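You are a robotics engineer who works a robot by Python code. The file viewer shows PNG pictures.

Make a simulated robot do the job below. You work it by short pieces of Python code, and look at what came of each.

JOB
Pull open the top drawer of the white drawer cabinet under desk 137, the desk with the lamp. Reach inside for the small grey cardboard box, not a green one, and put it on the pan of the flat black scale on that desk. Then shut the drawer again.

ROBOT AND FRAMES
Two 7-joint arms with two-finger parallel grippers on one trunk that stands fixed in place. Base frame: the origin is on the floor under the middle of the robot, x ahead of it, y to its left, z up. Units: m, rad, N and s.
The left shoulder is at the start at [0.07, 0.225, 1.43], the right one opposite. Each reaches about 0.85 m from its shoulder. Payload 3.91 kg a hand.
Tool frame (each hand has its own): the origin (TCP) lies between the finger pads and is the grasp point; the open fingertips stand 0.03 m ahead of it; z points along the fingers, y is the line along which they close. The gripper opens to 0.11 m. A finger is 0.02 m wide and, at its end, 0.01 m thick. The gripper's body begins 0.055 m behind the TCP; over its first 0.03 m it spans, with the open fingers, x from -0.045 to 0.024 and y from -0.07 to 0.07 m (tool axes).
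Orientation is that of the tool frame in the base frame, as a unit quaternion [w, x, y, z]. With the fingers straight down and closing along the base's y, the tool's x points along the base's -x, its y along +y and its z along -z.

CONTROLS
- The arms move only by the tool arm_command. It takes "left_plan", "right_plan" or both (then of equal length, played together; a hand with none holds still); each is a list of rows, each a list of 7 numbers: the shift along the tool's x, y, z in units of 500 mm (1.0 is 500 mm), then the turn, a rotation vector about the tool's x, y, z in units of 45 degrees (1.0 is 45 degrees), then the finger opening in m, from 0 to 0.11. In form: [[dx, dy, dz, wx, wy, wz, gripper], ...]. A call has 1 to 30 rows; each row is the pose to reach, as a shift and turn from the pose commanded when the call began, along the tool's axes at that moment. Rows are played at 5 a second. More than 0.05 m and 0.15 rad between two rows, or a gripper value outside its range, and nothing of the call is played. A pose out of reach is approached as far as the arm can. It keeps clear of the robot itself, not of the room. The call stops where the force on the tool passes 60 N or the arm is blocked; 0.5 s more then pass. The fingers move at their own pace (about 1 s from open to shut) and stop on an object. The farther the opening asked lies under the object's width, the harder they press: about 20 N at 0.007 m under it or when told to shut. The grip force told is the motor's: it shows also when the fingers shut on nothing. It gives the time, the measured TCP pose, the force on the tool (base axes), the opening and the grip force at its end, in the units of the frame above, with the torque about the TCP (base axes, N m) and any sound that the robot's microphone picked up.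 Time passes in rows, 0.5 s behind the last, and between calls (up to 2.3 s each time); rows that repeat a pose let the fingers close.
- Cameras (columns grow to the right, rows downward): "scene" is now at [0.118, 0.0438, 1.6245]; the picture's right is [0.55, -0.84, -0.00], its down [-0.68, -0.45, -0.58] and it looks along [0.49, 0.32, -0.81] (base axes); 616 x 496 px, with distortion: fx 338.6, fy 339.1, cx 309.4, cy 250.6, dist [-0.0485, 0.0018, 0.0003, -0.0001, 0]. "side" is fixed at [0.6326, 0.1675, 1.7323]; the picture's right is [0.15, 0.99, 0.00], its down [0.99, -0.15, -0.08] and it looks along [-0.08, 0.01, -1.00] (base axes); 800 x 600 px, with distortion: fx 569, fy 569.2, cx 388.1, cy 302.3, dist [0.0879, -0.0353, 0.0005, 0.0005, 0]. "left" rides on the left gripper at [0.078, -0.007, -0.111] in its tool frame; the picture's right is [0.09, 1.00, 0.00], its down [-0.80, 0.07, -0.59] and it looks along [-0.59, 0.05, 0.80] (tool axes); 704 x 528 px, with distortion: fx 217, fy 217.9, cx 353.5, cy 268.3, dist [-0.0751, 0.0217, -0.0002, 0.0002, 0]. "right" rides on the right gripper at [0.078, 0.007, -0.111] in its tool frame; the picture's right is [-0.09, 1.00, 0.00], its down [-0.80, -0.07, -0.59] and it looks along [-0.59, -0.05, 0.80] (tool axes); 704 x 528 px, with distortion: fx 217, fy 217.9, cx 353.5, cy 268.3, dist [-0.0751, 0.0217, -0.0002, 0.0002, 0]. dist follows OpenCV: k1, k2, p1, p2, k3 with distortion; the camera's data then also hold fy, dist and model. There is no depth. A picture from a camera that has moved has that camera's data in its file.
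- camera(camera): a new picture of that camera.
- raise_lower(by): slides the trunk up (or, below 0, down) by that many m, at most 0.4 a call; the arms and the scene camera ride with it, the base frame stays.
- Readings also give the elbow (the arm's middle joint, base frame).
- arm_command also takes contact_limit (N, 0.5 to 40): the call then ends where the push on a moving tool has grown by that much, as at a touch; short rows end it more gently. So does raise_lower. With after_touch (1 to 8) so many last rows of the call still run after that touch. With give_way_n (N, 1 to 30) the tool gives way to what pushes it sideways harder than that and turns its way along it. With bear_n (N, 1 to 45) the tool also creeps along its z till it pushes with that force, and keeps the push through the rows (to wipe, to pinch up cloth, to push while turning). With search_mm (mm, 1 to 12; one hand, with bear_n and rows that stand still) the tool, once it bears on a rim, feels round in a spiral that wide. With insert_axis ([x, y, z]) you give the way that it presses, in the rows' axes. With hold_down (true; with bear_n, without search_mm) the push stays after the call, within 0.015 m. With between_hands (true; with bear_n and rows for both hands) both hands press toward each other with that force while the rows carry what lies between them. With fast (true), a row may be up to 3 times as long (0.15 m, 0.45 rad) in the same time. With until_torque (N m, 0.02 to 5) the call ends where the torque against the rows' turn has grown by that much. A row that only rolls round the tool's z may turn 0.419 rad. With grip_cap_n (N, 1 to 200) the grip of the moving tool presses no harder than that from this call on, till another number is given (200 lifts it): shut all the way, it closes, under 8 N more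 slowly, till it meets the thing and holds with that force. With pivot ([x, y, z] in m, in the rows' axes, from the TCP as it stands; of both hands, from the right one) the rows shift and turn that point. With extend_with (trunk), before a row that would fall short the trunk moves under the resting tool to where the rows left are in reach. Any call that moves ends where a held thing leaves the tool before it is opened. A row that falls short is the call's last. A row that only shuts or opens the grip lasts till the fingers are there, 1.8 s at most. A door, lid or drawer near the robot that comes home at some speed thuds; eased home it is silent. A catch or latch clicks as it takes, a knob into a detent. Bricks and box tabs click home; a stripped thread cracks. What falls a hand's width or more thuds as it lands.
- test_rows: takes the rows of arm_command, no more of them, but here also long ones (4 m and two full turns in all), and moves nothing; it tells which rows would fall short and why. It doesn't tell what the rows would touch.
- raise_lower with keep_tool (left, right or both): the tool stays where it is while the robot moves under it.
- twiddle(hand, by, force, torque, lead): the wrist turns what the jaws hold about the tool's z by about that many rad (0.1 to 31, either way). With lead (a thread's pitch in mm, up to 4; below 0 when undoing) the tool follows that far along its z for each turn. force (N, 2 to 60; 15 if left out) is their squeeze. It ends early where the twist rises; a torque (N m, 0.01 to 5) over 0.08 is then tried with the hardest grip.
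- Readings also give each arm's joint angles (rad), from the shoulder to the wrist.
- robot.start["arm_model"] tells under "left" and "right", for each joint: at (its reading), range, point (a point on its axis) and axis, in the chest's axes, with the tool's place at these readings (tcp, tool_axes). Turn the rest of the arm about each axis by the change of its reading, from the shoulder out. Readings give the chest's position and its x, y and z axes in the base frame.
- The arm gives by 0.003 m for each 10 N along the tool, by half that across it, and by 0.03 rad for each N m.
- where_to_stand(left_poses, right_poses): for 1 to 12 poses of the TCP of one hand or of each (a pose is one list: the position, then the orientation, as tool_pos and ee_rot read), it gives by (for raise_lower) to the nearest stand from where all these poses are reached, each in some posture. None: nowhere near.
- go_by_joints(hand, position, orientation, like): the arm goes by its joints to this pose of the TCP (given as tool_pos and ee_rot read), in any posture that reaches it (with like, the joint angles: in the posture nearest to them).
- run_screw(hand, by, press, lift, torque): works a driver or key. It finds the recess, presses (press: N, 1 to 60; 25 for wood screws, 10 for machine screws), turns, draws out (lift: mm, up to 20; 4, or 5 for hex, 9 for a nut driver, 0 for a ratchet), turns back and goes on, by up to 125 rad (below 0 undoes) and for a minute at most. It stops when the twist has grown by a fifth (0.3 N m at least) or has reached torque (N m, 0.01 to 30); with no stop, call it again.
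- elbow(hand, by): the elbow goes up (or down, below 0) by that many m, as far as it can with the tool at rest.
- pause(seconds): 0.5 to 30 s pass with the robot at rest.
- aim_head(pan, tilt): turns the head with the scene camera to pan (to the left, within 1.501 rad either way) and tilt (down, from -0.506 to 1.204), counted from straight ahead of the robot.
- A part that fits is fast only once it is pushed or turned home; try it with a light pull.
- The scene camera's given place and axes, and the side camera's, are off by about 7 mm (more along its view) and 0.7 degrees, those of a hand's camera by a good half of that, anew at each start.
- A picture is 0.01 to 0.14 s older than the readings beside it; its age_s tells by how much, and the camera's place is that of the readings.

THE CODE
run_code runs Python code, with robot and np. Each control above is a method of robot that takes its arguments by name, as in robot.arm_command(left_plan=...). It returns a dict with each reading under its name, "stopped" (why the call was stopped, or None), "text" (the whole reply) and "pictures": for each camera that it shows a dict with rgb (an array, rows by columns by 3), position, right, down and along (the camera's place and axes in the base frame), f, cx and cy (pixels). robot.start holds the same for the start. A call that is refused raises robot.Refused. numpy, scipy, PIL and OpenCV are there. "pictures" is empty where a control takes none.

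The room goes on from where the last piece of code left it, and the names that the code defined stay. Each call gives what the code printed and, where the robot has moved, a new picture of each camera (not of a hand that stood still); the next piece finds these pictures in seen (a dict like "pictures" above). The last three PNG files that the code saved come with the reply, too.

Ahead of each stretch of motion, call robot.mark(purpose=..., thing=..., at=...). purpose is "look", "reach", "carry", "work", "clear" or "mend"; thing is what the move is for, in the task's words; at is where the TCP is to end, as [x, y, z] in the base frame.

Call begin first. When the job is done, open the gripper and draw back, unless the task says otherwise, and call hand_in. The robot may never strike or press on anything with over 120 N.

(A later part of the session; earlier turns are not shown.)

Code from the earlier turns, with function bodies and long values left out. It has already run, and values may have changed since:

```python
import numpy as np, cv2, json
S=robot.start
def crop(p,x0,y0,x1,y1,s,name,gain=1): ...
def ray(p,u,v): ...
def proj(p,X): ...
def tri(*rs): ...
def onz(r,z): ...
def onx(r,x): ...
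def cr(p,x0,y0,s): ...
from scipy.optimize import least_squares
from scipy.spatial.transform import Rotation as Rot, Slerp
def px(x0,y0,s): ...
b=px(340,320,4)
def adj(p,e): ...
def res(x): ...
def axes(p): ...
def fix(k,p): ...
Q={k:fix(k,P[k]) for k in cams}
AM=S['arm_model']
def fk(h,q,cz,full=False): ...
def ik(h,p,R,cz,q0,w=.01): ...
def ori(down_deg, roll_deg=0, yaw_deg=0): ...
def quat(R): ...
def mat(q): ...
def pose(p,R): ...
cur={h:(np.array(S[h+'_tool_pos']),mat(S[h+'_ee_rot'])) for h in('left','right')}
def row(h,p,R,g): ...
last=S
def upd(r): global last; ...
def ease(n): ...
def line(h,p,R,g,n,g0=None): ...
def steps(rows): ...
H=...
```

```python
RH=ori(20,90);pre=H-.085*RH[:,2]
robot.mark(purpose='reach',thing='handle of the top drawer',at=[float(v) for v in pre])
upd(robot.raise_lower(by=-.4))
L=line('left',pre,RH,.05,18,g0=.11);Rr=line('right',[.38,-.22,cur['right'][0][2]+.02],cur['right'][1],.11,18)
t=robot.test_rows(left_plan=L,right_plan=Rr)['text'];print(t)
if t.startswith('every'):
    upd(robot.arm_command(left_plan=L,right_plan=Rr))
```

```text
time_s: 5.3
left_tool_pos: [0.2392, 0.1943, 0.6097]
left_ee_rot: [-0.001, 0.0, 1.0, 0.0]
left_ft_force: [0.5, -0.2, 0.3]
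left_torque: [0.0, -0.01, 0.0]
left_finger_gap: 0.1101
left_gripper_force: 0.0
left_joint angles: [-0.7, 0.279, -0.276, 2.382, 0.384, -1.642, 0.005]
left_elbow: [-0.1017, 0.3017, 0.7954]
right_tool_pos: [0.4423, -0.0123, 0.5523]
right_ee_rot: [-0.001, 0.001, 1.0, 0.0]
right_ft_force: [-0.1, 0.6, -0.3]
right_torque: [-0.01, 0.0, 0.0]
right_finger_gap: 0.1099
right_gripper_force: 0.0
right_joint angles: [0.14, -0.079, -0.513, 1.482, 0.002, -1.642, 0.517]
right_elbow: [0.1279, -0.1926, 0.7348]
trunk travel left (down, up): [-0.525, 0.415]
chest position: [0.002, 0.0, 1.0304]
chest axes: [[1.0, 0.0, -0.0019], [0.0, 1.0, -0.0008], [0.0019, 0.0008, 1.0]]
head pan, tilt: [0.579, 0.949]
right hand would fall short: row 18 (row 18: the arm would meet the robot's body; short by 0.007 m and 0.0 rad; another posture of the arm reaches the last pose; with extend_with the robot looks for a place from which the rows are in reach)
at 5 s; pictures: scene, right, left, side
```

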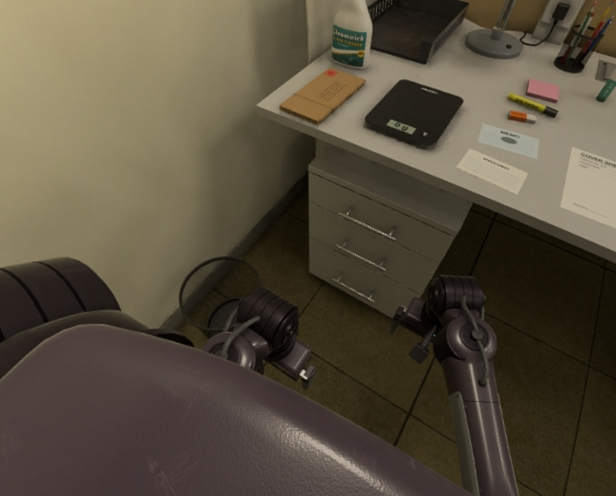

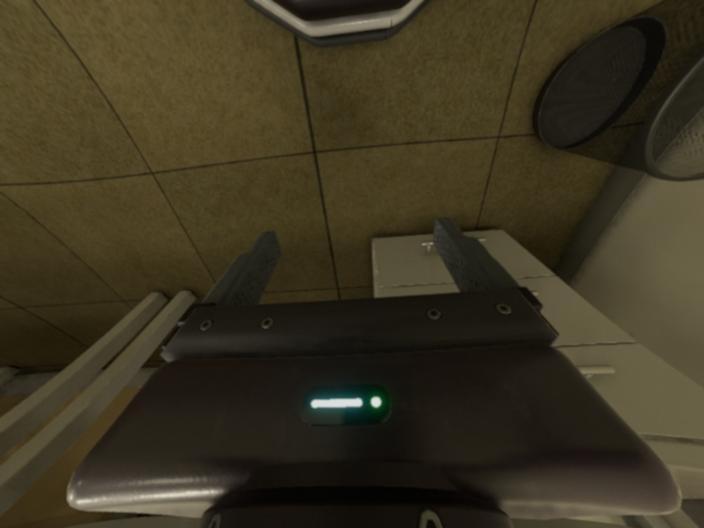

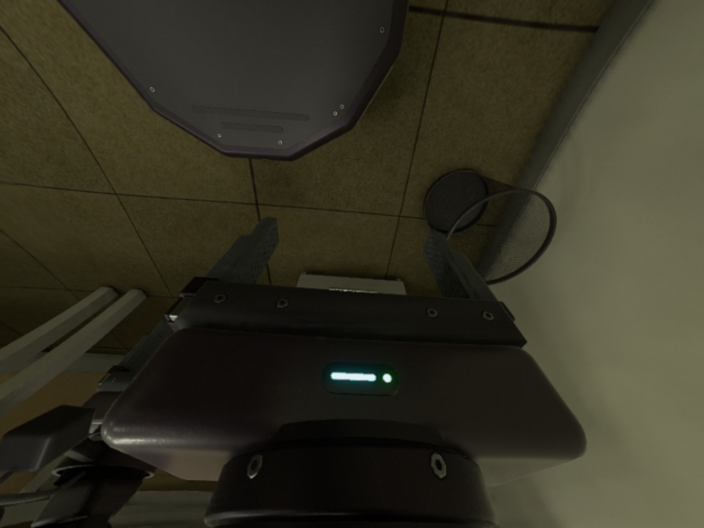

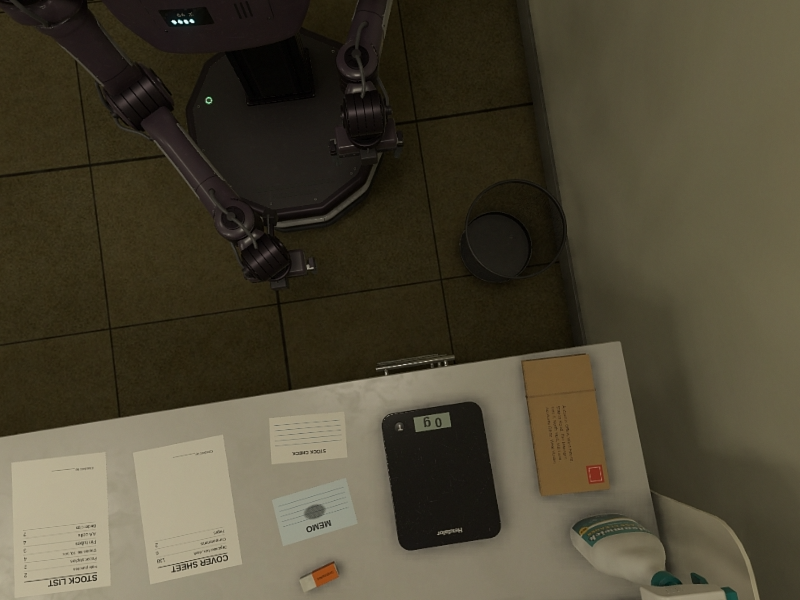

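```python
P1=dict(seen);Q1={k:fix(k,P1[k]) for k in P1}
print(tri(ray(Q1['scene'],339,212),ray(Q1['right'],614,370),ray(Q['side'],*b(459,149))))
L=line('left',pre,RH,.05,18,g0=.11);Rr=line('right',[.44,-.19,.555],cur['right'][1],.11,18)
t=robot.test_rows(left_plan=L,right_plan=Rr)['text'];print(t)
if t.startswith('every'):
    robot.mark(purpose='reach',thing='handle of the top drawer',at=[float(v) for v in pre])
    upd(robot.arm_command(left_plan=L,right_plan=Rr))
```

```text
(array([0.6695, 0.3136, 0.5217]), [0.002, 0.0034, 0.0015])
every row is in reach
time_s: 10.1
left_tool_pos: [0.5873, 0.2288, 0.5491]
left_ee_rot: [0.405, 0.578, 0.581, 0.405]
left_ft_force: [-0.1, -0.2, 0.0]
left_torque: [-0.01, 0.03, 0.03]
left_finger_gap: 0.0503
left_gripper_force: 0.0
left_joint angles: [0.848, 0.689, -1.984, 1.304, 0.787, -0.634, -0.143]
left_elbow: [0.248, 0.4018, 0.8631]
right_tool_pos: [0.4402, -0.1912, 0.553]
right_ee_rot: [-0.002, 0.001, 1.0, 0.0]
right_ft_force: [0.0, -0.2, 1.2]
right_torque: [0.01, -0.02, -0.04]
right_finger_gap: 0.1099
right_gripper_force: 0.0
right_joint angles: [-0.035, -0.01, -0.059, 1.703, -0.12, -1.67, 0.18]
right_elbow: [0.0798, -0.2232, 0.7334]
left joints allow a turn about the tool's z of: [3.316, -4.712]
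right joints allow a turn about the tool's z of: [3.84, 0.0]
trunk travel left (down, up): [-0.525, 0.415]
chest position: [0.003, 0.0002, 1.0304]
chest axes: [[1.0, 0.0, -0.0034], [0.0, 1.0, -0.0006], [0.0034, 0.0006, 1.0]]
head pan, tilt: [0.579, 0.949]
at 10 s; pictures: scene, right, left, side
```

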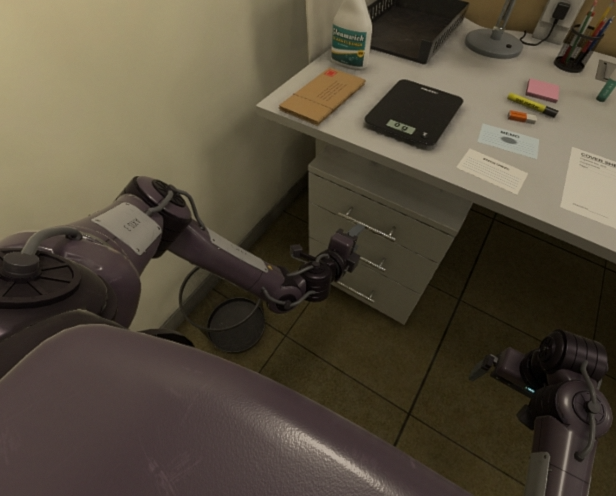

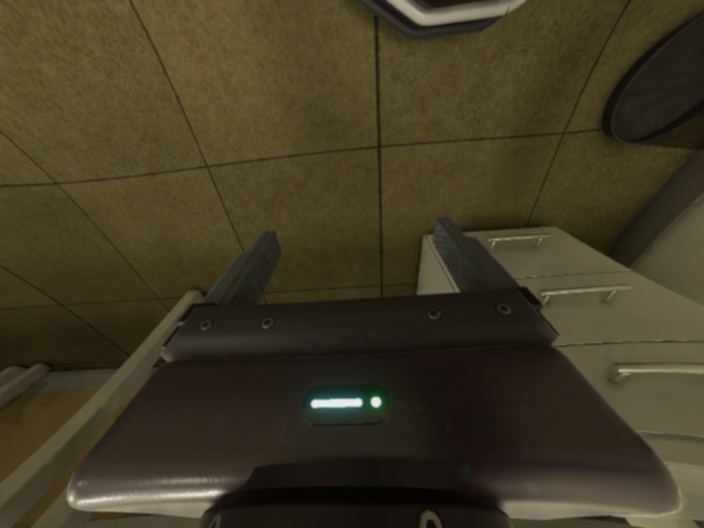

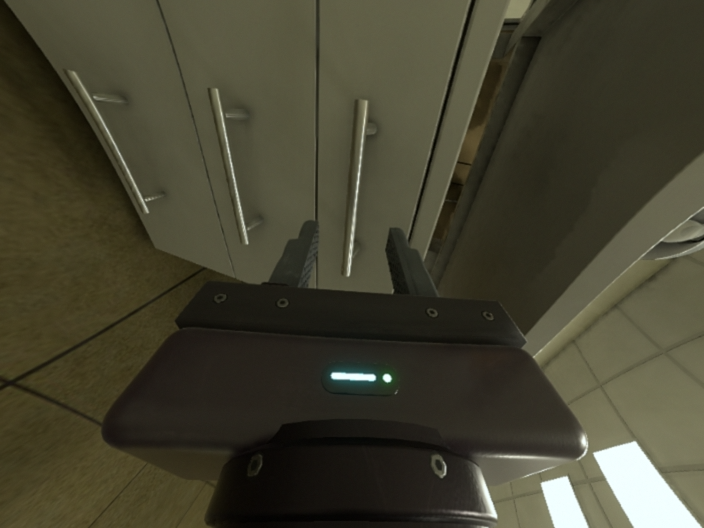

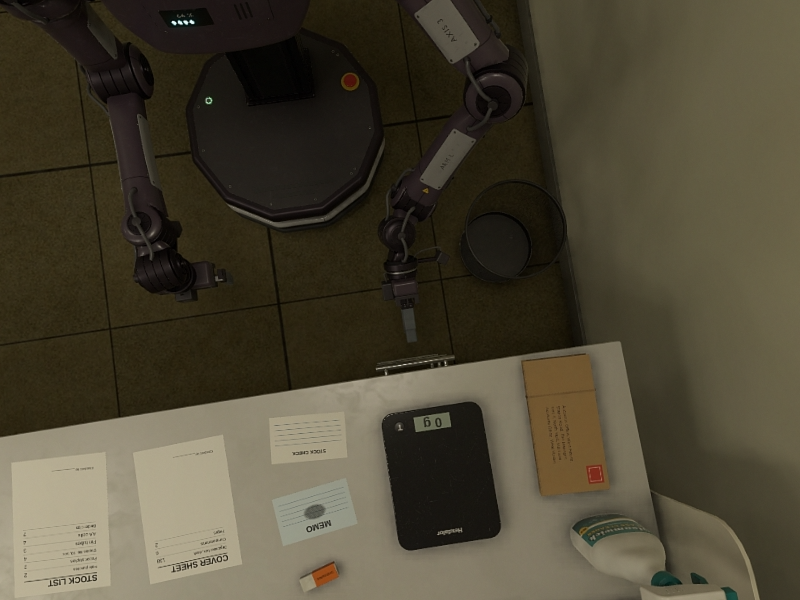

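```python
P2=dict(seen);Q2={k:fix(k,P2[k]) for k in P2}
for LQ in (Q2['left'],P2['left']):
    print(tri(ray(LQ,362,100),ray(Q1['scene'],339,212),ray(Q['side'],*b(459,149))))
    print(tri(ray(LQ,345.5,276),ray(Q2['right'],615,368),ray(Q['side'],*b(145,196))))
    print('post foot',tri(ray(LQ,356,247),ray(Q2['right'],612,376)))
    o,dd=ray(LQ,374,129);print(o+dd*(.293-o[1])/dd[1])
    print('gaps',onx(ray(LQ,318,150),.70),onx(ray(LQ,433,150),.70),onx(ray(LQ,459,150),.70))
crop(P2['left'],290,80,450,300,4,'a.png',1.6)
```

```text
(array([0.6718, 0.3136, 0.5187]), [0.0011, 0.0015, 0.001])
(array([0.6693, 0.1449, 0.5196]), [0.0012, 0.0008, 0.0012])
post foot (array([0.7019, 0.1659, 0.5169]), [0.0012, 0.0012])
[0.7389 0.293  0.512 ]
gaps [0.7    0.2695 0.4654] [0.7    0.2853 0.5788] [0.7    0.2887 0.6001]
(array([0.6721, 0.3139, 0.5174]), [0.0014, 0.002, 0.0014])
(array([0.6701, 0.146 , 0.518 ]), [0.0015, 0.0016, 0.001])
post foot (array([0.7034, 0.1677, 0.5152]), [0.0003, 0.0003])
[0.7536 0.293  0.5063]
gaps [0.7    0.2707 0.4644] [0.7    0.2859 0.5762] [0.7    0.2891 0.5972]
at 10 s; pictures: a.png
```

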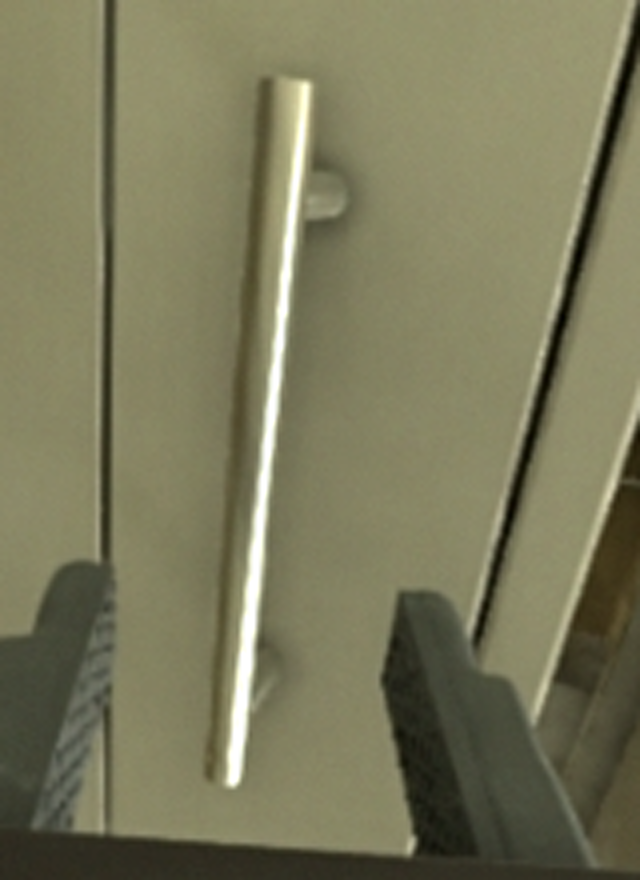

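```python
H=np.array([.671,.229,.519]);G=H-.011*RH[:,2]
robot.mark(purpose='reach',thing='handle of the top drawer',at=[float(v) for v in G])
L=line('left',G,RH,.034,7,g0=.05);L+=[row('left',G,RH,0)]
upd(robot.arm_command(left_plan=L))
```

```text
time_s: 13.0
left_tool_pos: [0.6587, 0.2276, 0.521]
left_ee_rot: [0.406, 0.582, 0.578, 0.403]
left_ft_force: [-1.5, -1.1, -2.0]
left_torque: [-0.06, 0.09, -0.02]
left_finger_gap: 0.0117
left_gripper_force: 20.0
left_joint angles: [0.834, 0.487, -1.911, 0.899, 0.602, -0.48, 0.037]
left_elbow: [0.2692, 0.3508, 0.8425]
right_tool_pos: [0.4405, -0.1909, 0.553]
right_ee_rot: [-0.002, 0.001, 1.0, 0.0]
right_ft_force: [0.4, -0.6, 1.2]
right_torque: [0.0, 0.01, 0.0]
right_finger_gap: 0.1099
right_gripper_force: 0.1
right_joint angles: [-0.035, -0.01, -0.059, 1.705, -0.12, -1.669, 0.18]
right_elbow: [0.0797, -0.2215, 0.7282]
left joints allow a turn about the tool's z of: [3.665, -4.887]
trunk travel left (down, up): [-0.525, 0.415]
chest position: [0.0043, 0.001, 1.0297]
chest axes: [[1.0, 0.0, -0.0045], [0.0, 1.0, -0.0008], [0.0045, 0.0008, 1.0]]
head pan, tilt: [0.579, 0.949]
at 13 s; pictures: scene, left, side
```

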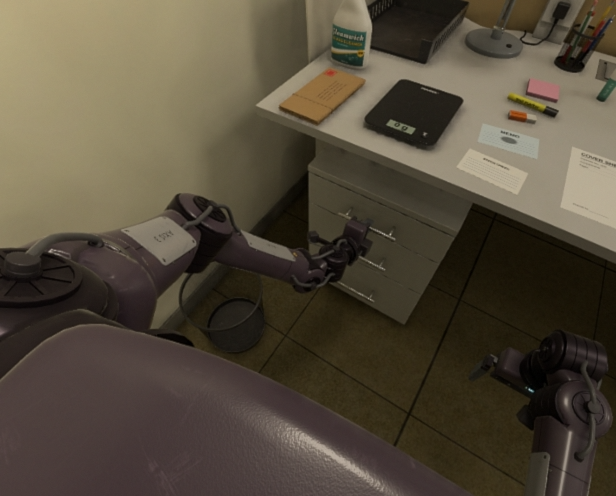

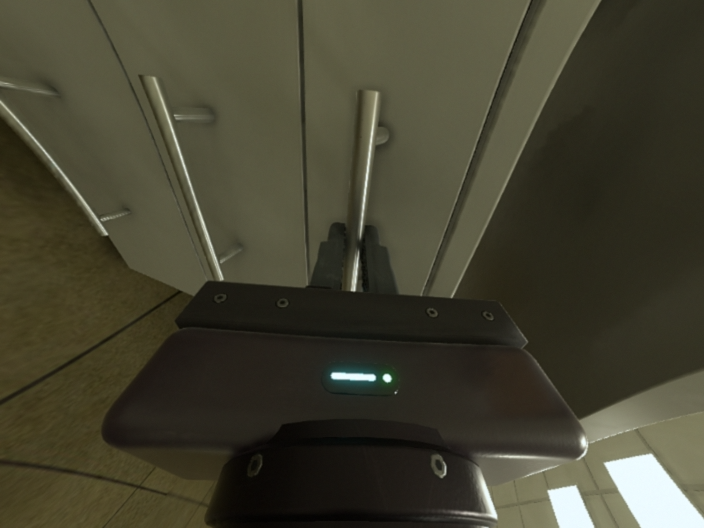

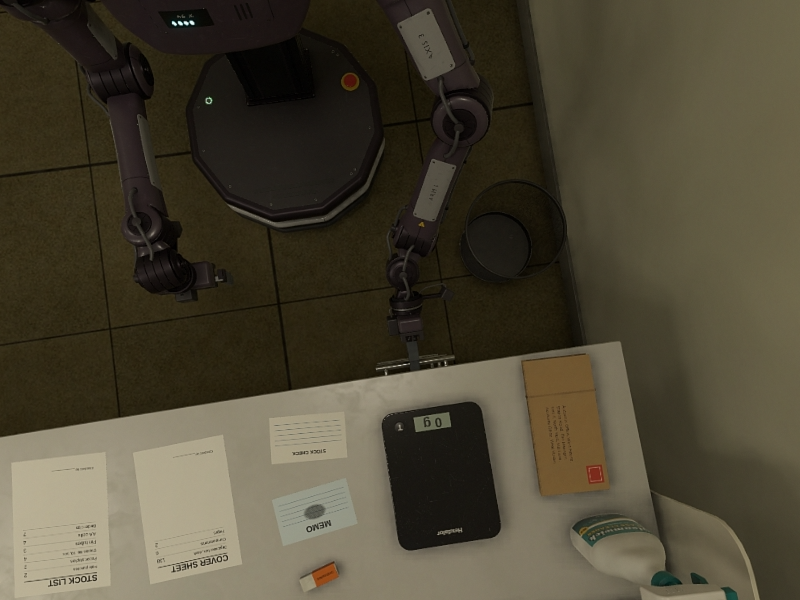

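```python
closed=cur['left'][0].copy()
tg=closed+[-.25,0,0]
L=line('left',tg,cur['left'][1],0,20)
print(robot.test_rows(left_plan=L)['text'])
robot.mark(purpose='work',thing='top drawer',at=[float(v) for v in tg])
upd(robot.arm_command(left_plan=L,give_way_n=10))
```

```text
every row is in reach
time_s: 17.4
left_tool_pos: [0.4114, 0.2283, 0.521]
left_ee_rot: [0.405, 0.58, 0.578, 0.406]
left_ft_force: [1.3, -0.1, -0.5]
left_torque: [-0.09, -0.03, 0.11]
left_finger_gap: 0.0117
left_gripper_force: 19.7
left_joint angles: [0.546, 0.754, -2.084, 1.508, 1.339, -0.59, -0.517]
left_elbow: [0.1791, 0.4192, 0.8275]
right_tool_pos: [0.4402, -0.1909, 0.553]
right_ee_rot: [-0.002, 0.001, 1.0, 0.0]
right_ft_force: [-0.4, 0.2, 0.3]
right_torque: [-0.03, 0.01, 0.0]
right_finger_gap: 0.1099
right_gripper_force: 0.1
right_joint angles: [-0.033, -0.01, -0.059, 1.702, -0.12, -1.669, 0.18]
right_elbow: [0.0802, -0.221, 0.7293]
left joints allow a turn about the tool's z of: [2.618, -4.712]
trunk travel left (down, up): [-0.525, 0.415]
chest position: [0.0029, 0.0004, 1.031]
chest axes: [[1.0, 0.0, -0.0032], [0.0, 1.0, -0.001], [0.0032, 0.001, 1.0]]
head pan, tilt: [0.579, 0.949]
at 17 s; pictures: scene, left, side
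```

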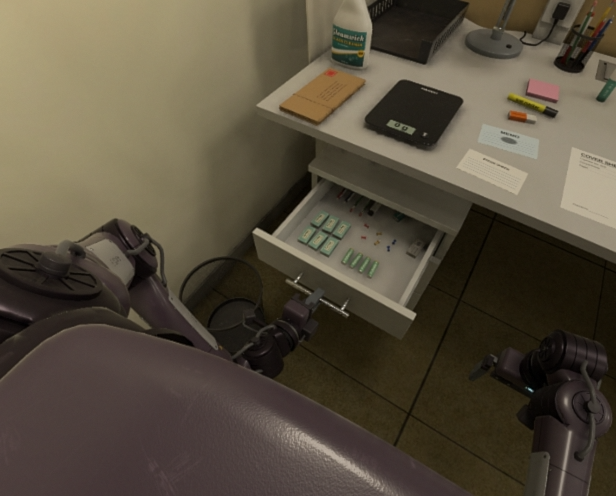

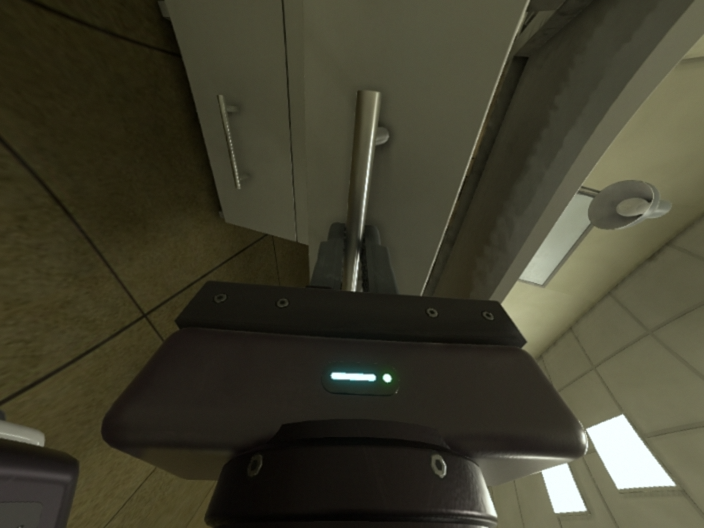

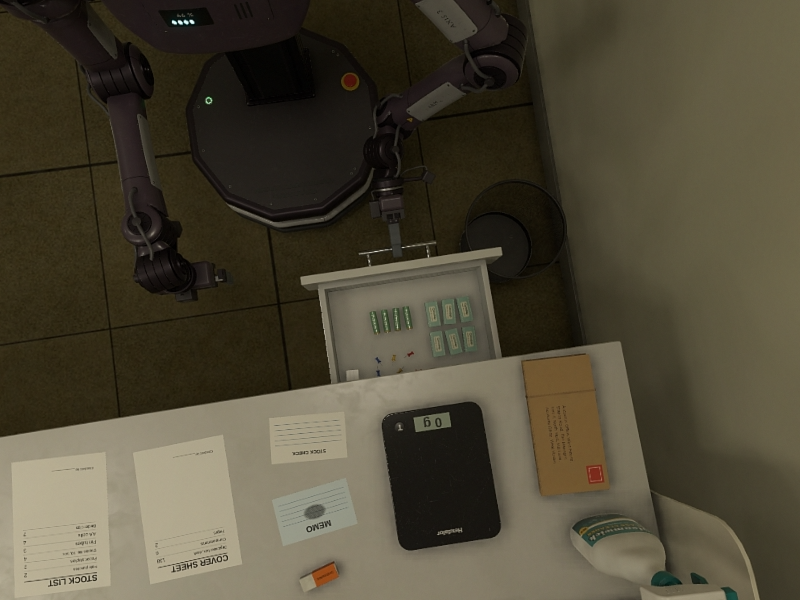

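```python
P3=dict(seen);Q3={k:fix(k,P3[k]) for k in P3}
crop(P3['scene'],290,170,460,310,6,'a.png',1.8)
crop(P3['side'],300,240,510,400,5,'b.png',1.6)
print(tri(ray(Q3['scene'],412,252),ray(Q3['side'],352,371)))
for dx in (.08,.12,.16):
    print(robot.test_rows(left_plan=line('left',cur['left'][0]-[dx,0,0],cur['left'][1],0,10))['text'])
```

```text
(array([0.6683, 0.0931, 0.5067]), [0.0007, 0.0007])
every row is in reach
every row is in reach
every row is in reach
at 17 s; pictures: scene, side, a.png, b.png
```

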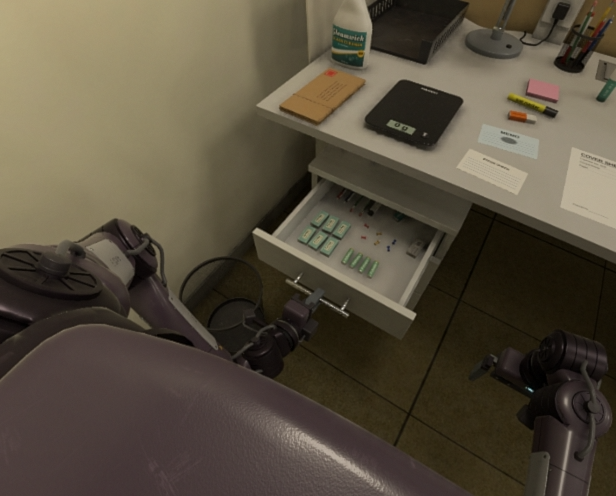

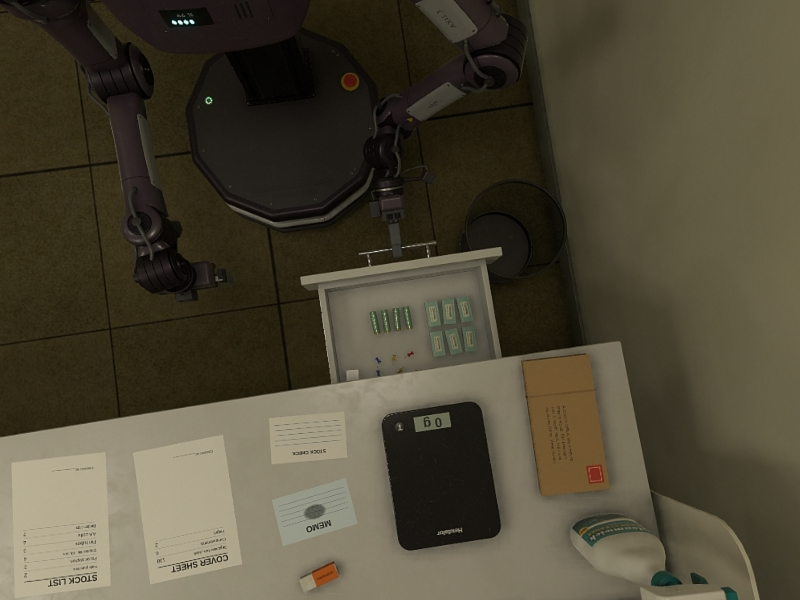

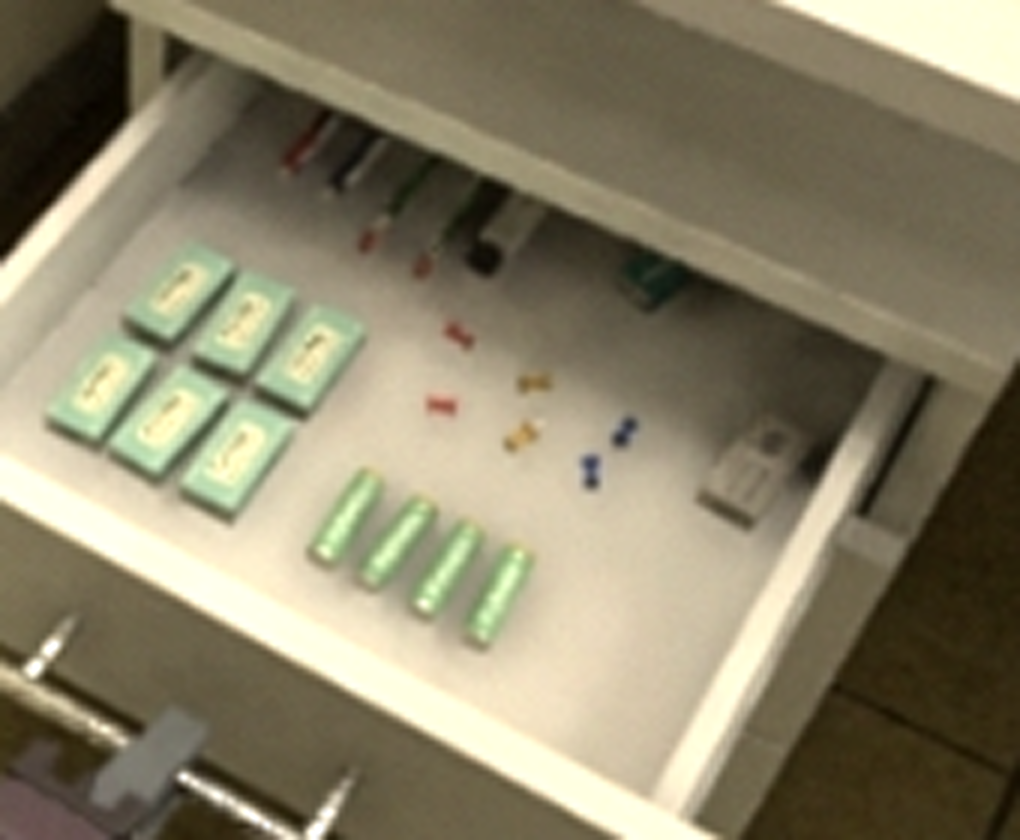

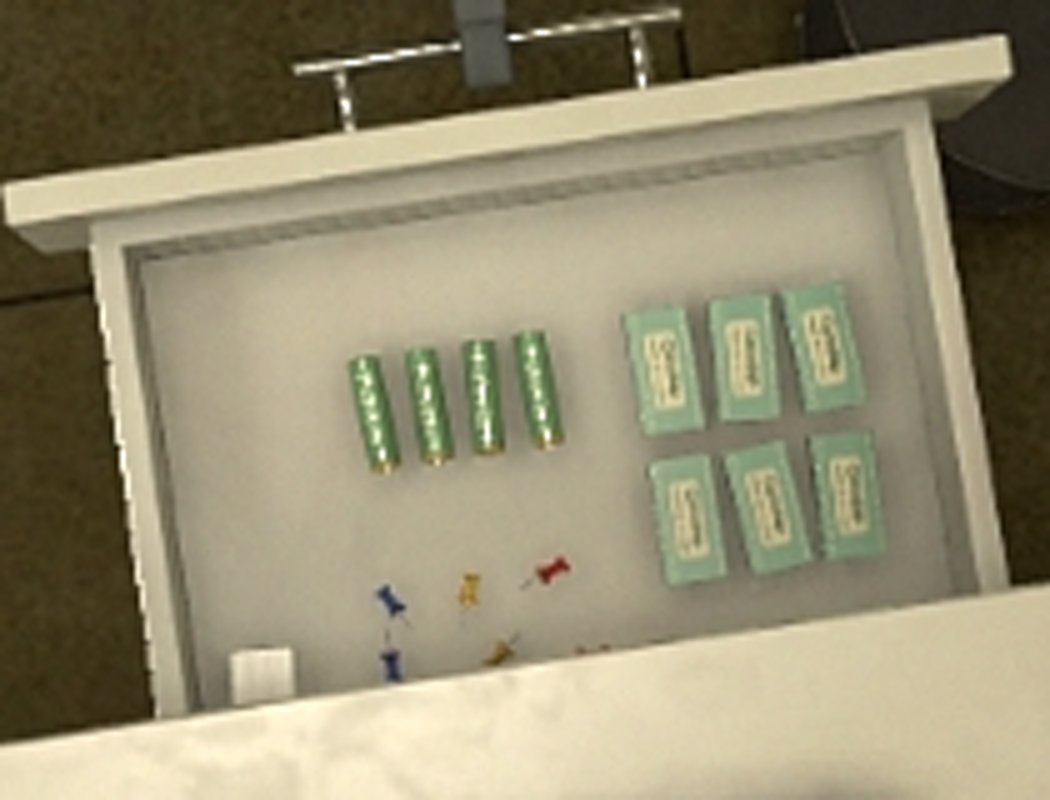

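```python
tg=cur['left'][0]-[.12,0,0]
robot.mark(purpose='work',thing='top drawer',at=[float(v) for v in tg])
upd(robot.arm_command(left_plan=line('left',tg,cur['left'][1],0,10),contact_limit=15))
P4={k:robot.camera(camera=k)['pictures'][k] for k in('scene','side')};Q4={k:fix(k,P4[k]) for k in P4}
crop(P4['scene'],280,170,460,330,6,'a.png',1.8)
crop(P4['side'],300,240,510,400,5,'b.png',1.6)
```

```text
time_s: 22.7
left_tool_pos: [0.2919, 0.2285, 0.5207]
left_ee_rot: [0.408, 0.579, 0.578, 0.406]
left_ft_force: [3.4, -0.7, -0.5]
left_torque: [0.01, 0.01, 0.14]
left_finger_gap: 0.0117
left_gripper_force: 19.8
left_joint angles: [-0.037, 0.82, -1.621, 1.623, 1.405, -0.215, -0.782]
left_elbow: [0.0601, 0.4311, 0.8106]
right_tool_pos: [0.4403, -0.1909, 0.5529]
right_ee_rot: [-0.002, 0.001, 1.0, 0.0]
right_ft_force: [-0.3, -0.2, -0.3]
right_torque: [0.0, 0.0, 0.04]
right_finger_gap: 0.1099
right_gripper_force: 0.0
right_joint angles: [-0.031, -0.01, -0.059, 1.7, -0.12, -1.67, 0.18]
right_elbow: [0.0802, -0.221, 0.7293]
left joints allow a turn about the tool's z of: [2.094, -4.712]
trunk travel left (down, up): [-0.525, 0.415]
chest position: [0.0012, 0.0018, 1.0289]
chest axes: [[1.0, 0.0, -0.0025], [0.0, 1.0, -0.0008], [0.0025, 0.0008, 1.0]]
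head pan, tilt: [0.579, 0.949]
at 23 s; pictures: scene, left, side, a.png, b.png
```

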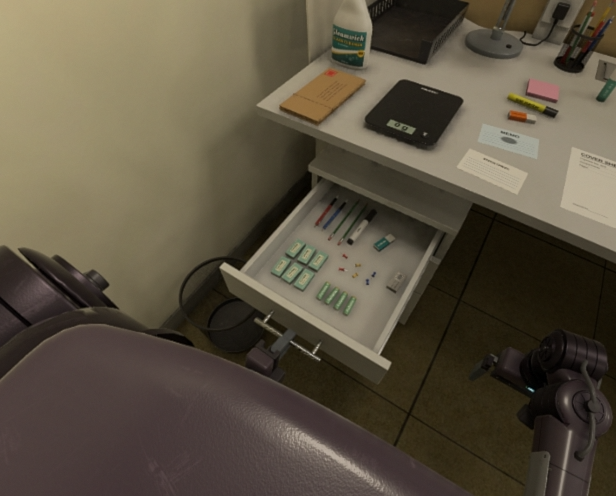

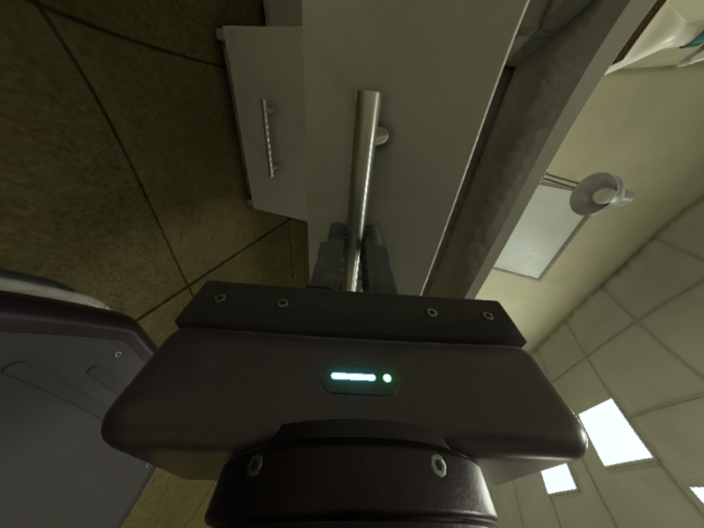

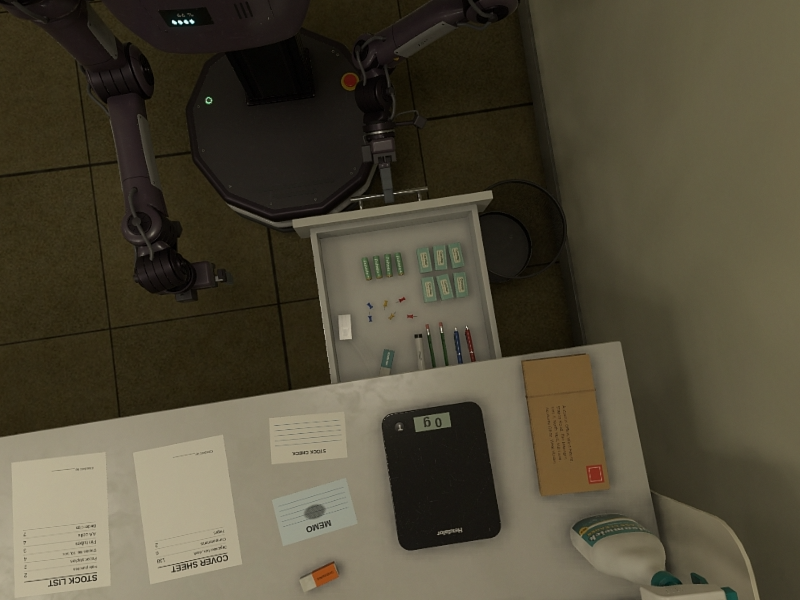

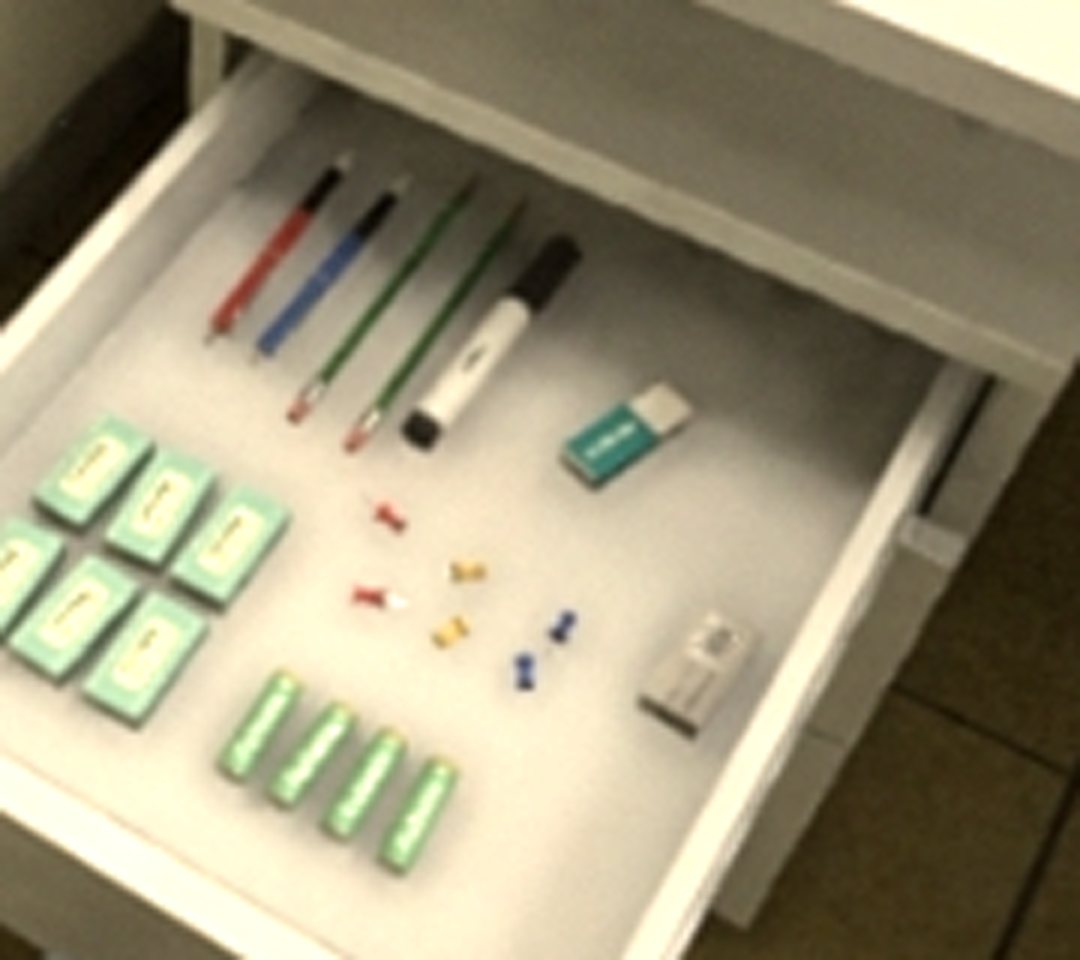

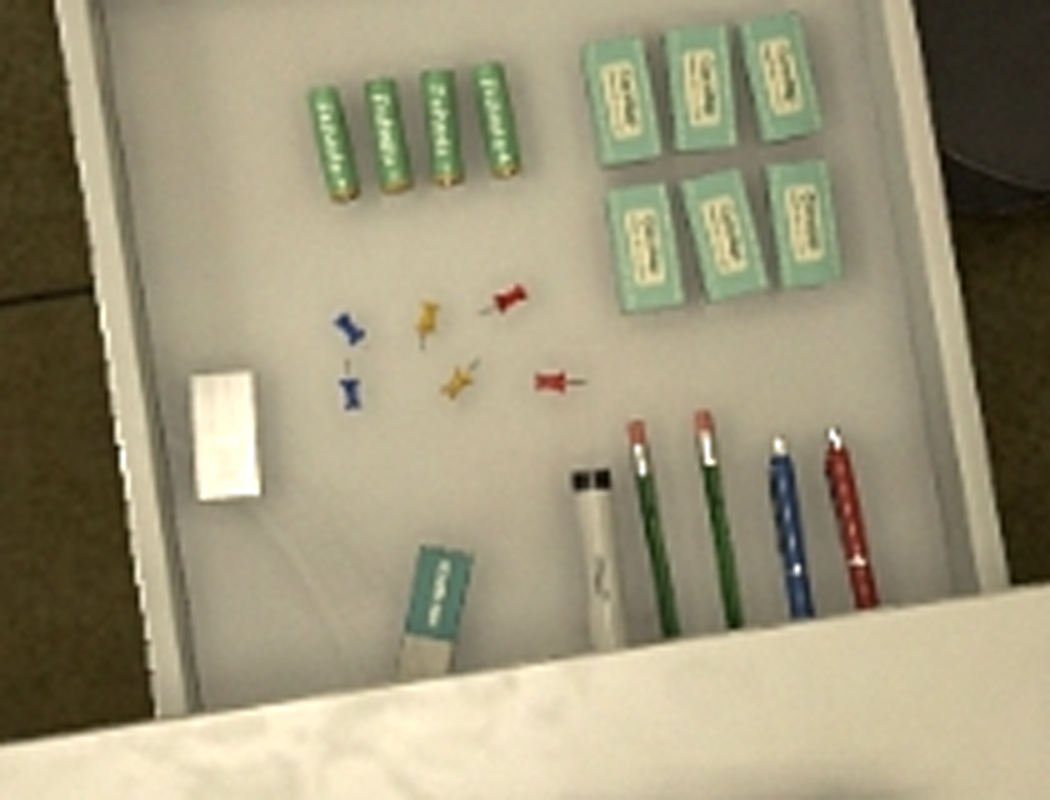

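```python
crop(P4['scene'],375,255,425,305,18,'a.png',1.6)
crop(P4['side'],315,300,375,355,16,'b.png',1.2)
s4=cr(Q4['scene'],280,170,6);d4=cr(Q4['side'],300,240,5)
for n,u,v in [('blue1',(525,671),(349,328)),('blue2',(563,627),(350,394)),('y1',(450,632),(427,317)),('y2',(468,571),(456,383)),('r1',(369,597),(511,297)),('r2',(390,516),(550,382)),('pencil',(297,411),(703,419))]:
    print(n,tri(s4(*u),d4(*v)))
crop(P4['scene'],340,320,420,400,11,'c.png',1.6)
```

```text
blue1 (array([0.5338, 0.151 , 0.4973]), [0.0, 0.0])
blue2 (array([0.5621, 0.1474, 0.4955]), [0.0003, 0.0003])
y1 (array([0.5339, 0.1856, 0.4965]), [0.0003, 0.0003])
y2 (array([0.5643, 0.1936, 0.4965]), [0.0002, 0.0002])
r1 (array([0.5308, 0.2228, 0.4959]), [0.0, 0.0])
r2 (array([0.5699, 0.2344, 0.4981]), [0.0006, 0.0006])
pencil (array([0.5957, 0.2971, 0.4989]), [0.0003, 0.0003])
at 23 s; pictures: a.png, b.png, c.png
```

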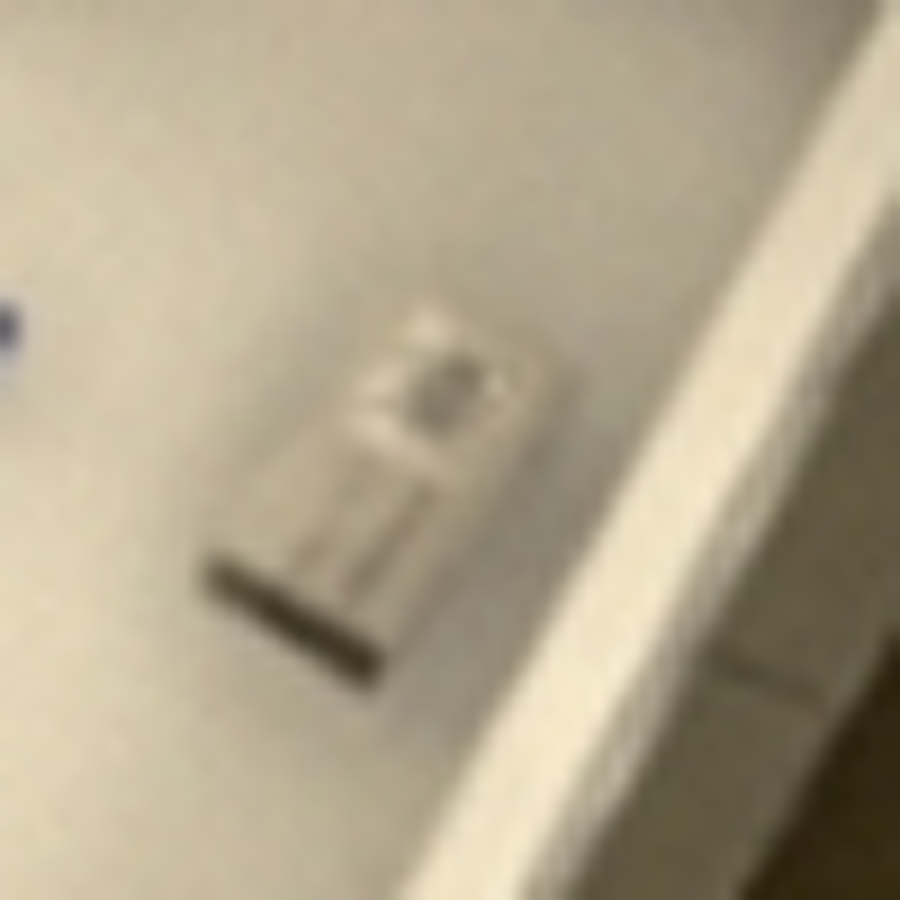

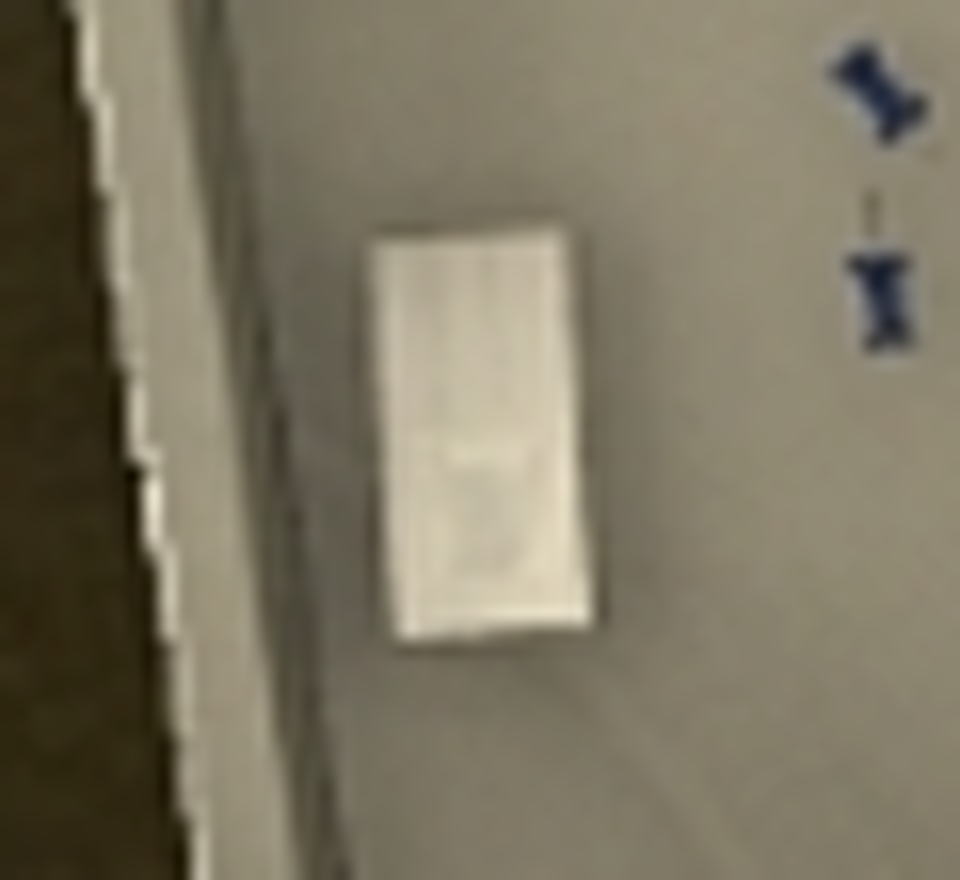

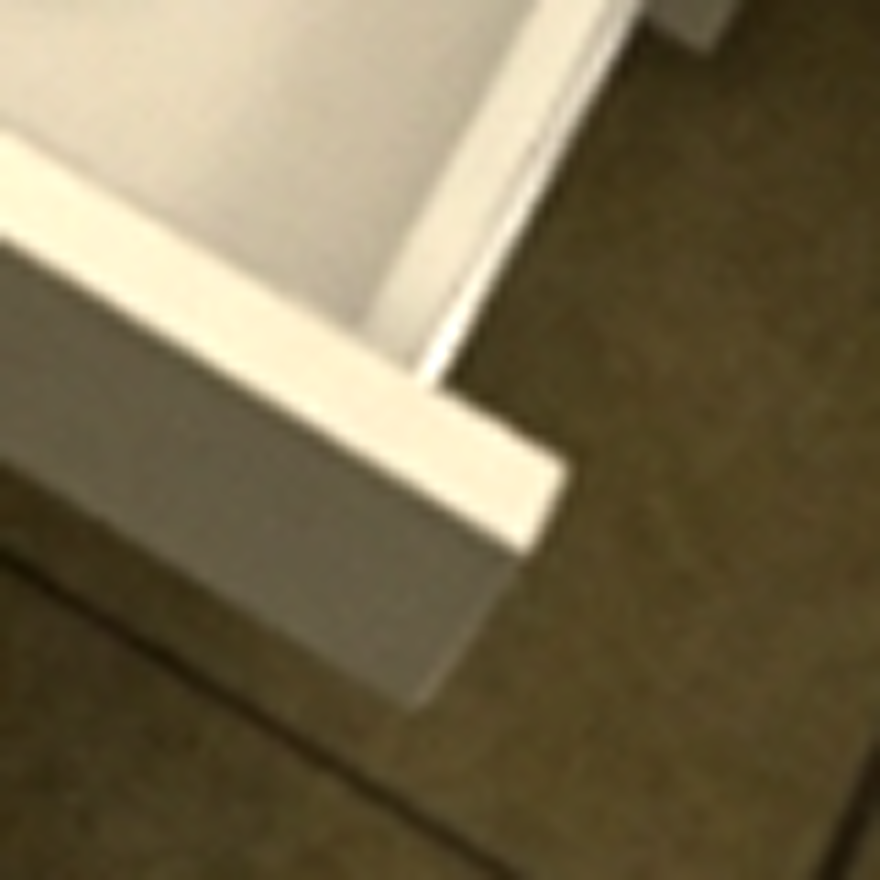

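```python
s5=cr(Q4['scene'],375,255,18);d5=cr(Q4['side'],315,300,16);s6=cr(Q4['scene'],340,320,11)
for u,v in [((392,655),(370,240)),((215,548),(568,229)),((425,292),(595,625)),((572,372),(397,640))]:
    print(tri(s5(*u),d5(*v)),onz(d5(*v),.504))
print('bottom',onx(s5(372,694),.546),onx(s5(392,655),.546))
print('front top',tri(s6(570,465),ray(Q4['side'],294,229)),tri(s6(526,553),ray(Q4['side'],292.5,221)))
for z in (.53,.54,.55,.56):
    print(z,'R inner top',onz(d5(237,400),z),onz(s5(590,550),z),'R outer',onz(d5(150,400),z),onz(s5(700,550),z))
    print('   L inner top',onz(d4(935,300),z),onz(s4(100,272),z),'L outer',onz(d4(963,300),z),onz(s4(100,220),z))
print('R floor edge',onz(d5(280,400),.492),'L floor edge',onz(d4(905,300),.492),onz(s4(150,275),.492))
```

```text
(array([0.5442, 0.0798, 0.5045]), [0.0007, 0.0007]) [0.5441 0.0804 0.504 ]
(array([0.5467, 0.1065, 0.5037]), [0.0005, 0.0005]) [0.5466 0.107  0.504 ]
(array([0.6001, 0.101 , 0.5013]), [0.0018, 0.0018]) [0.5998 0.1029 0.504 ]
(array([0.5978, 0.0765, 0.5041]), [0.0001, 0.0001]) [0.5978 0.0764 0.504 ]
bottom [0.546  0.0795 0.4903] [0.546  0.0792 0.5018]
front top (array([0.3605, 0.0199, 0.5678]), [0.0015, 0.0015]) (array([0.3431, 0.0194, 0.5663]), [0.0011, 0.0011])
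0.53 R inner top [0.5642 0.062  0.53  ] [0.557  0.0625 0.53  ] R outer [0.5625 0.0507 0.53  ] [0.5648 0.0505 0.53  ]
   L inner top [0.5615 0.3984 0.53  ] [0.5938 0.4006 0.53  ] L outer [0.5633 0.4101 0.53  ] [0.6195 0.4182 0.53  ]
0.54 R inner top [0.5647 0.0629 0.54  ] [0.5506 0.0623 0.54  ] R outer [0.563  0.0517 0.54  ] [0.5583 0.0504 0.54  ]
   L inner top [0.5621 0.3965 0.54  ] [0.5869 0.3955 0.54  ] L outer [0.5638 0.4081 0.54  ] [0.6122 0.4128 0.54  ]
0.55 R inner top [0.5653 0.0637 0.55  ] [0.5443 0.062  0.55  ] R outer [0.5636 0.0526 0.55  ] [0.5518 0.0503 0.55  ]
   L inner top [0.5627 0.3946 0.55  ] [0.58   0.3903 0.55  ] L outer [0.5644 0.406  0.55  ] [0.605  0.4074 0.55  ]
0.56 R inner top [0.5659 0.0646 0.56  ] [0.5379 0.0617 0.56  ] R outer [0.5642 0.0536 0.56  ] [0.5453 0.0501 0.56  ]
   L inner top [0.5632 0.3926 0.56  ] [0.5731 0.3851 0.56  ] L outer [0.565 0.404 0.56 ] [0.5977 0.4019 0.56  ]
R floor edge [0.5629 0.0644 0.492 ] L floor edge [0.5574 0.3929 0.492 ] [0.6312 0.3993 0.492 ]
at 23 s; pictures: none, as the robot has not moved
```

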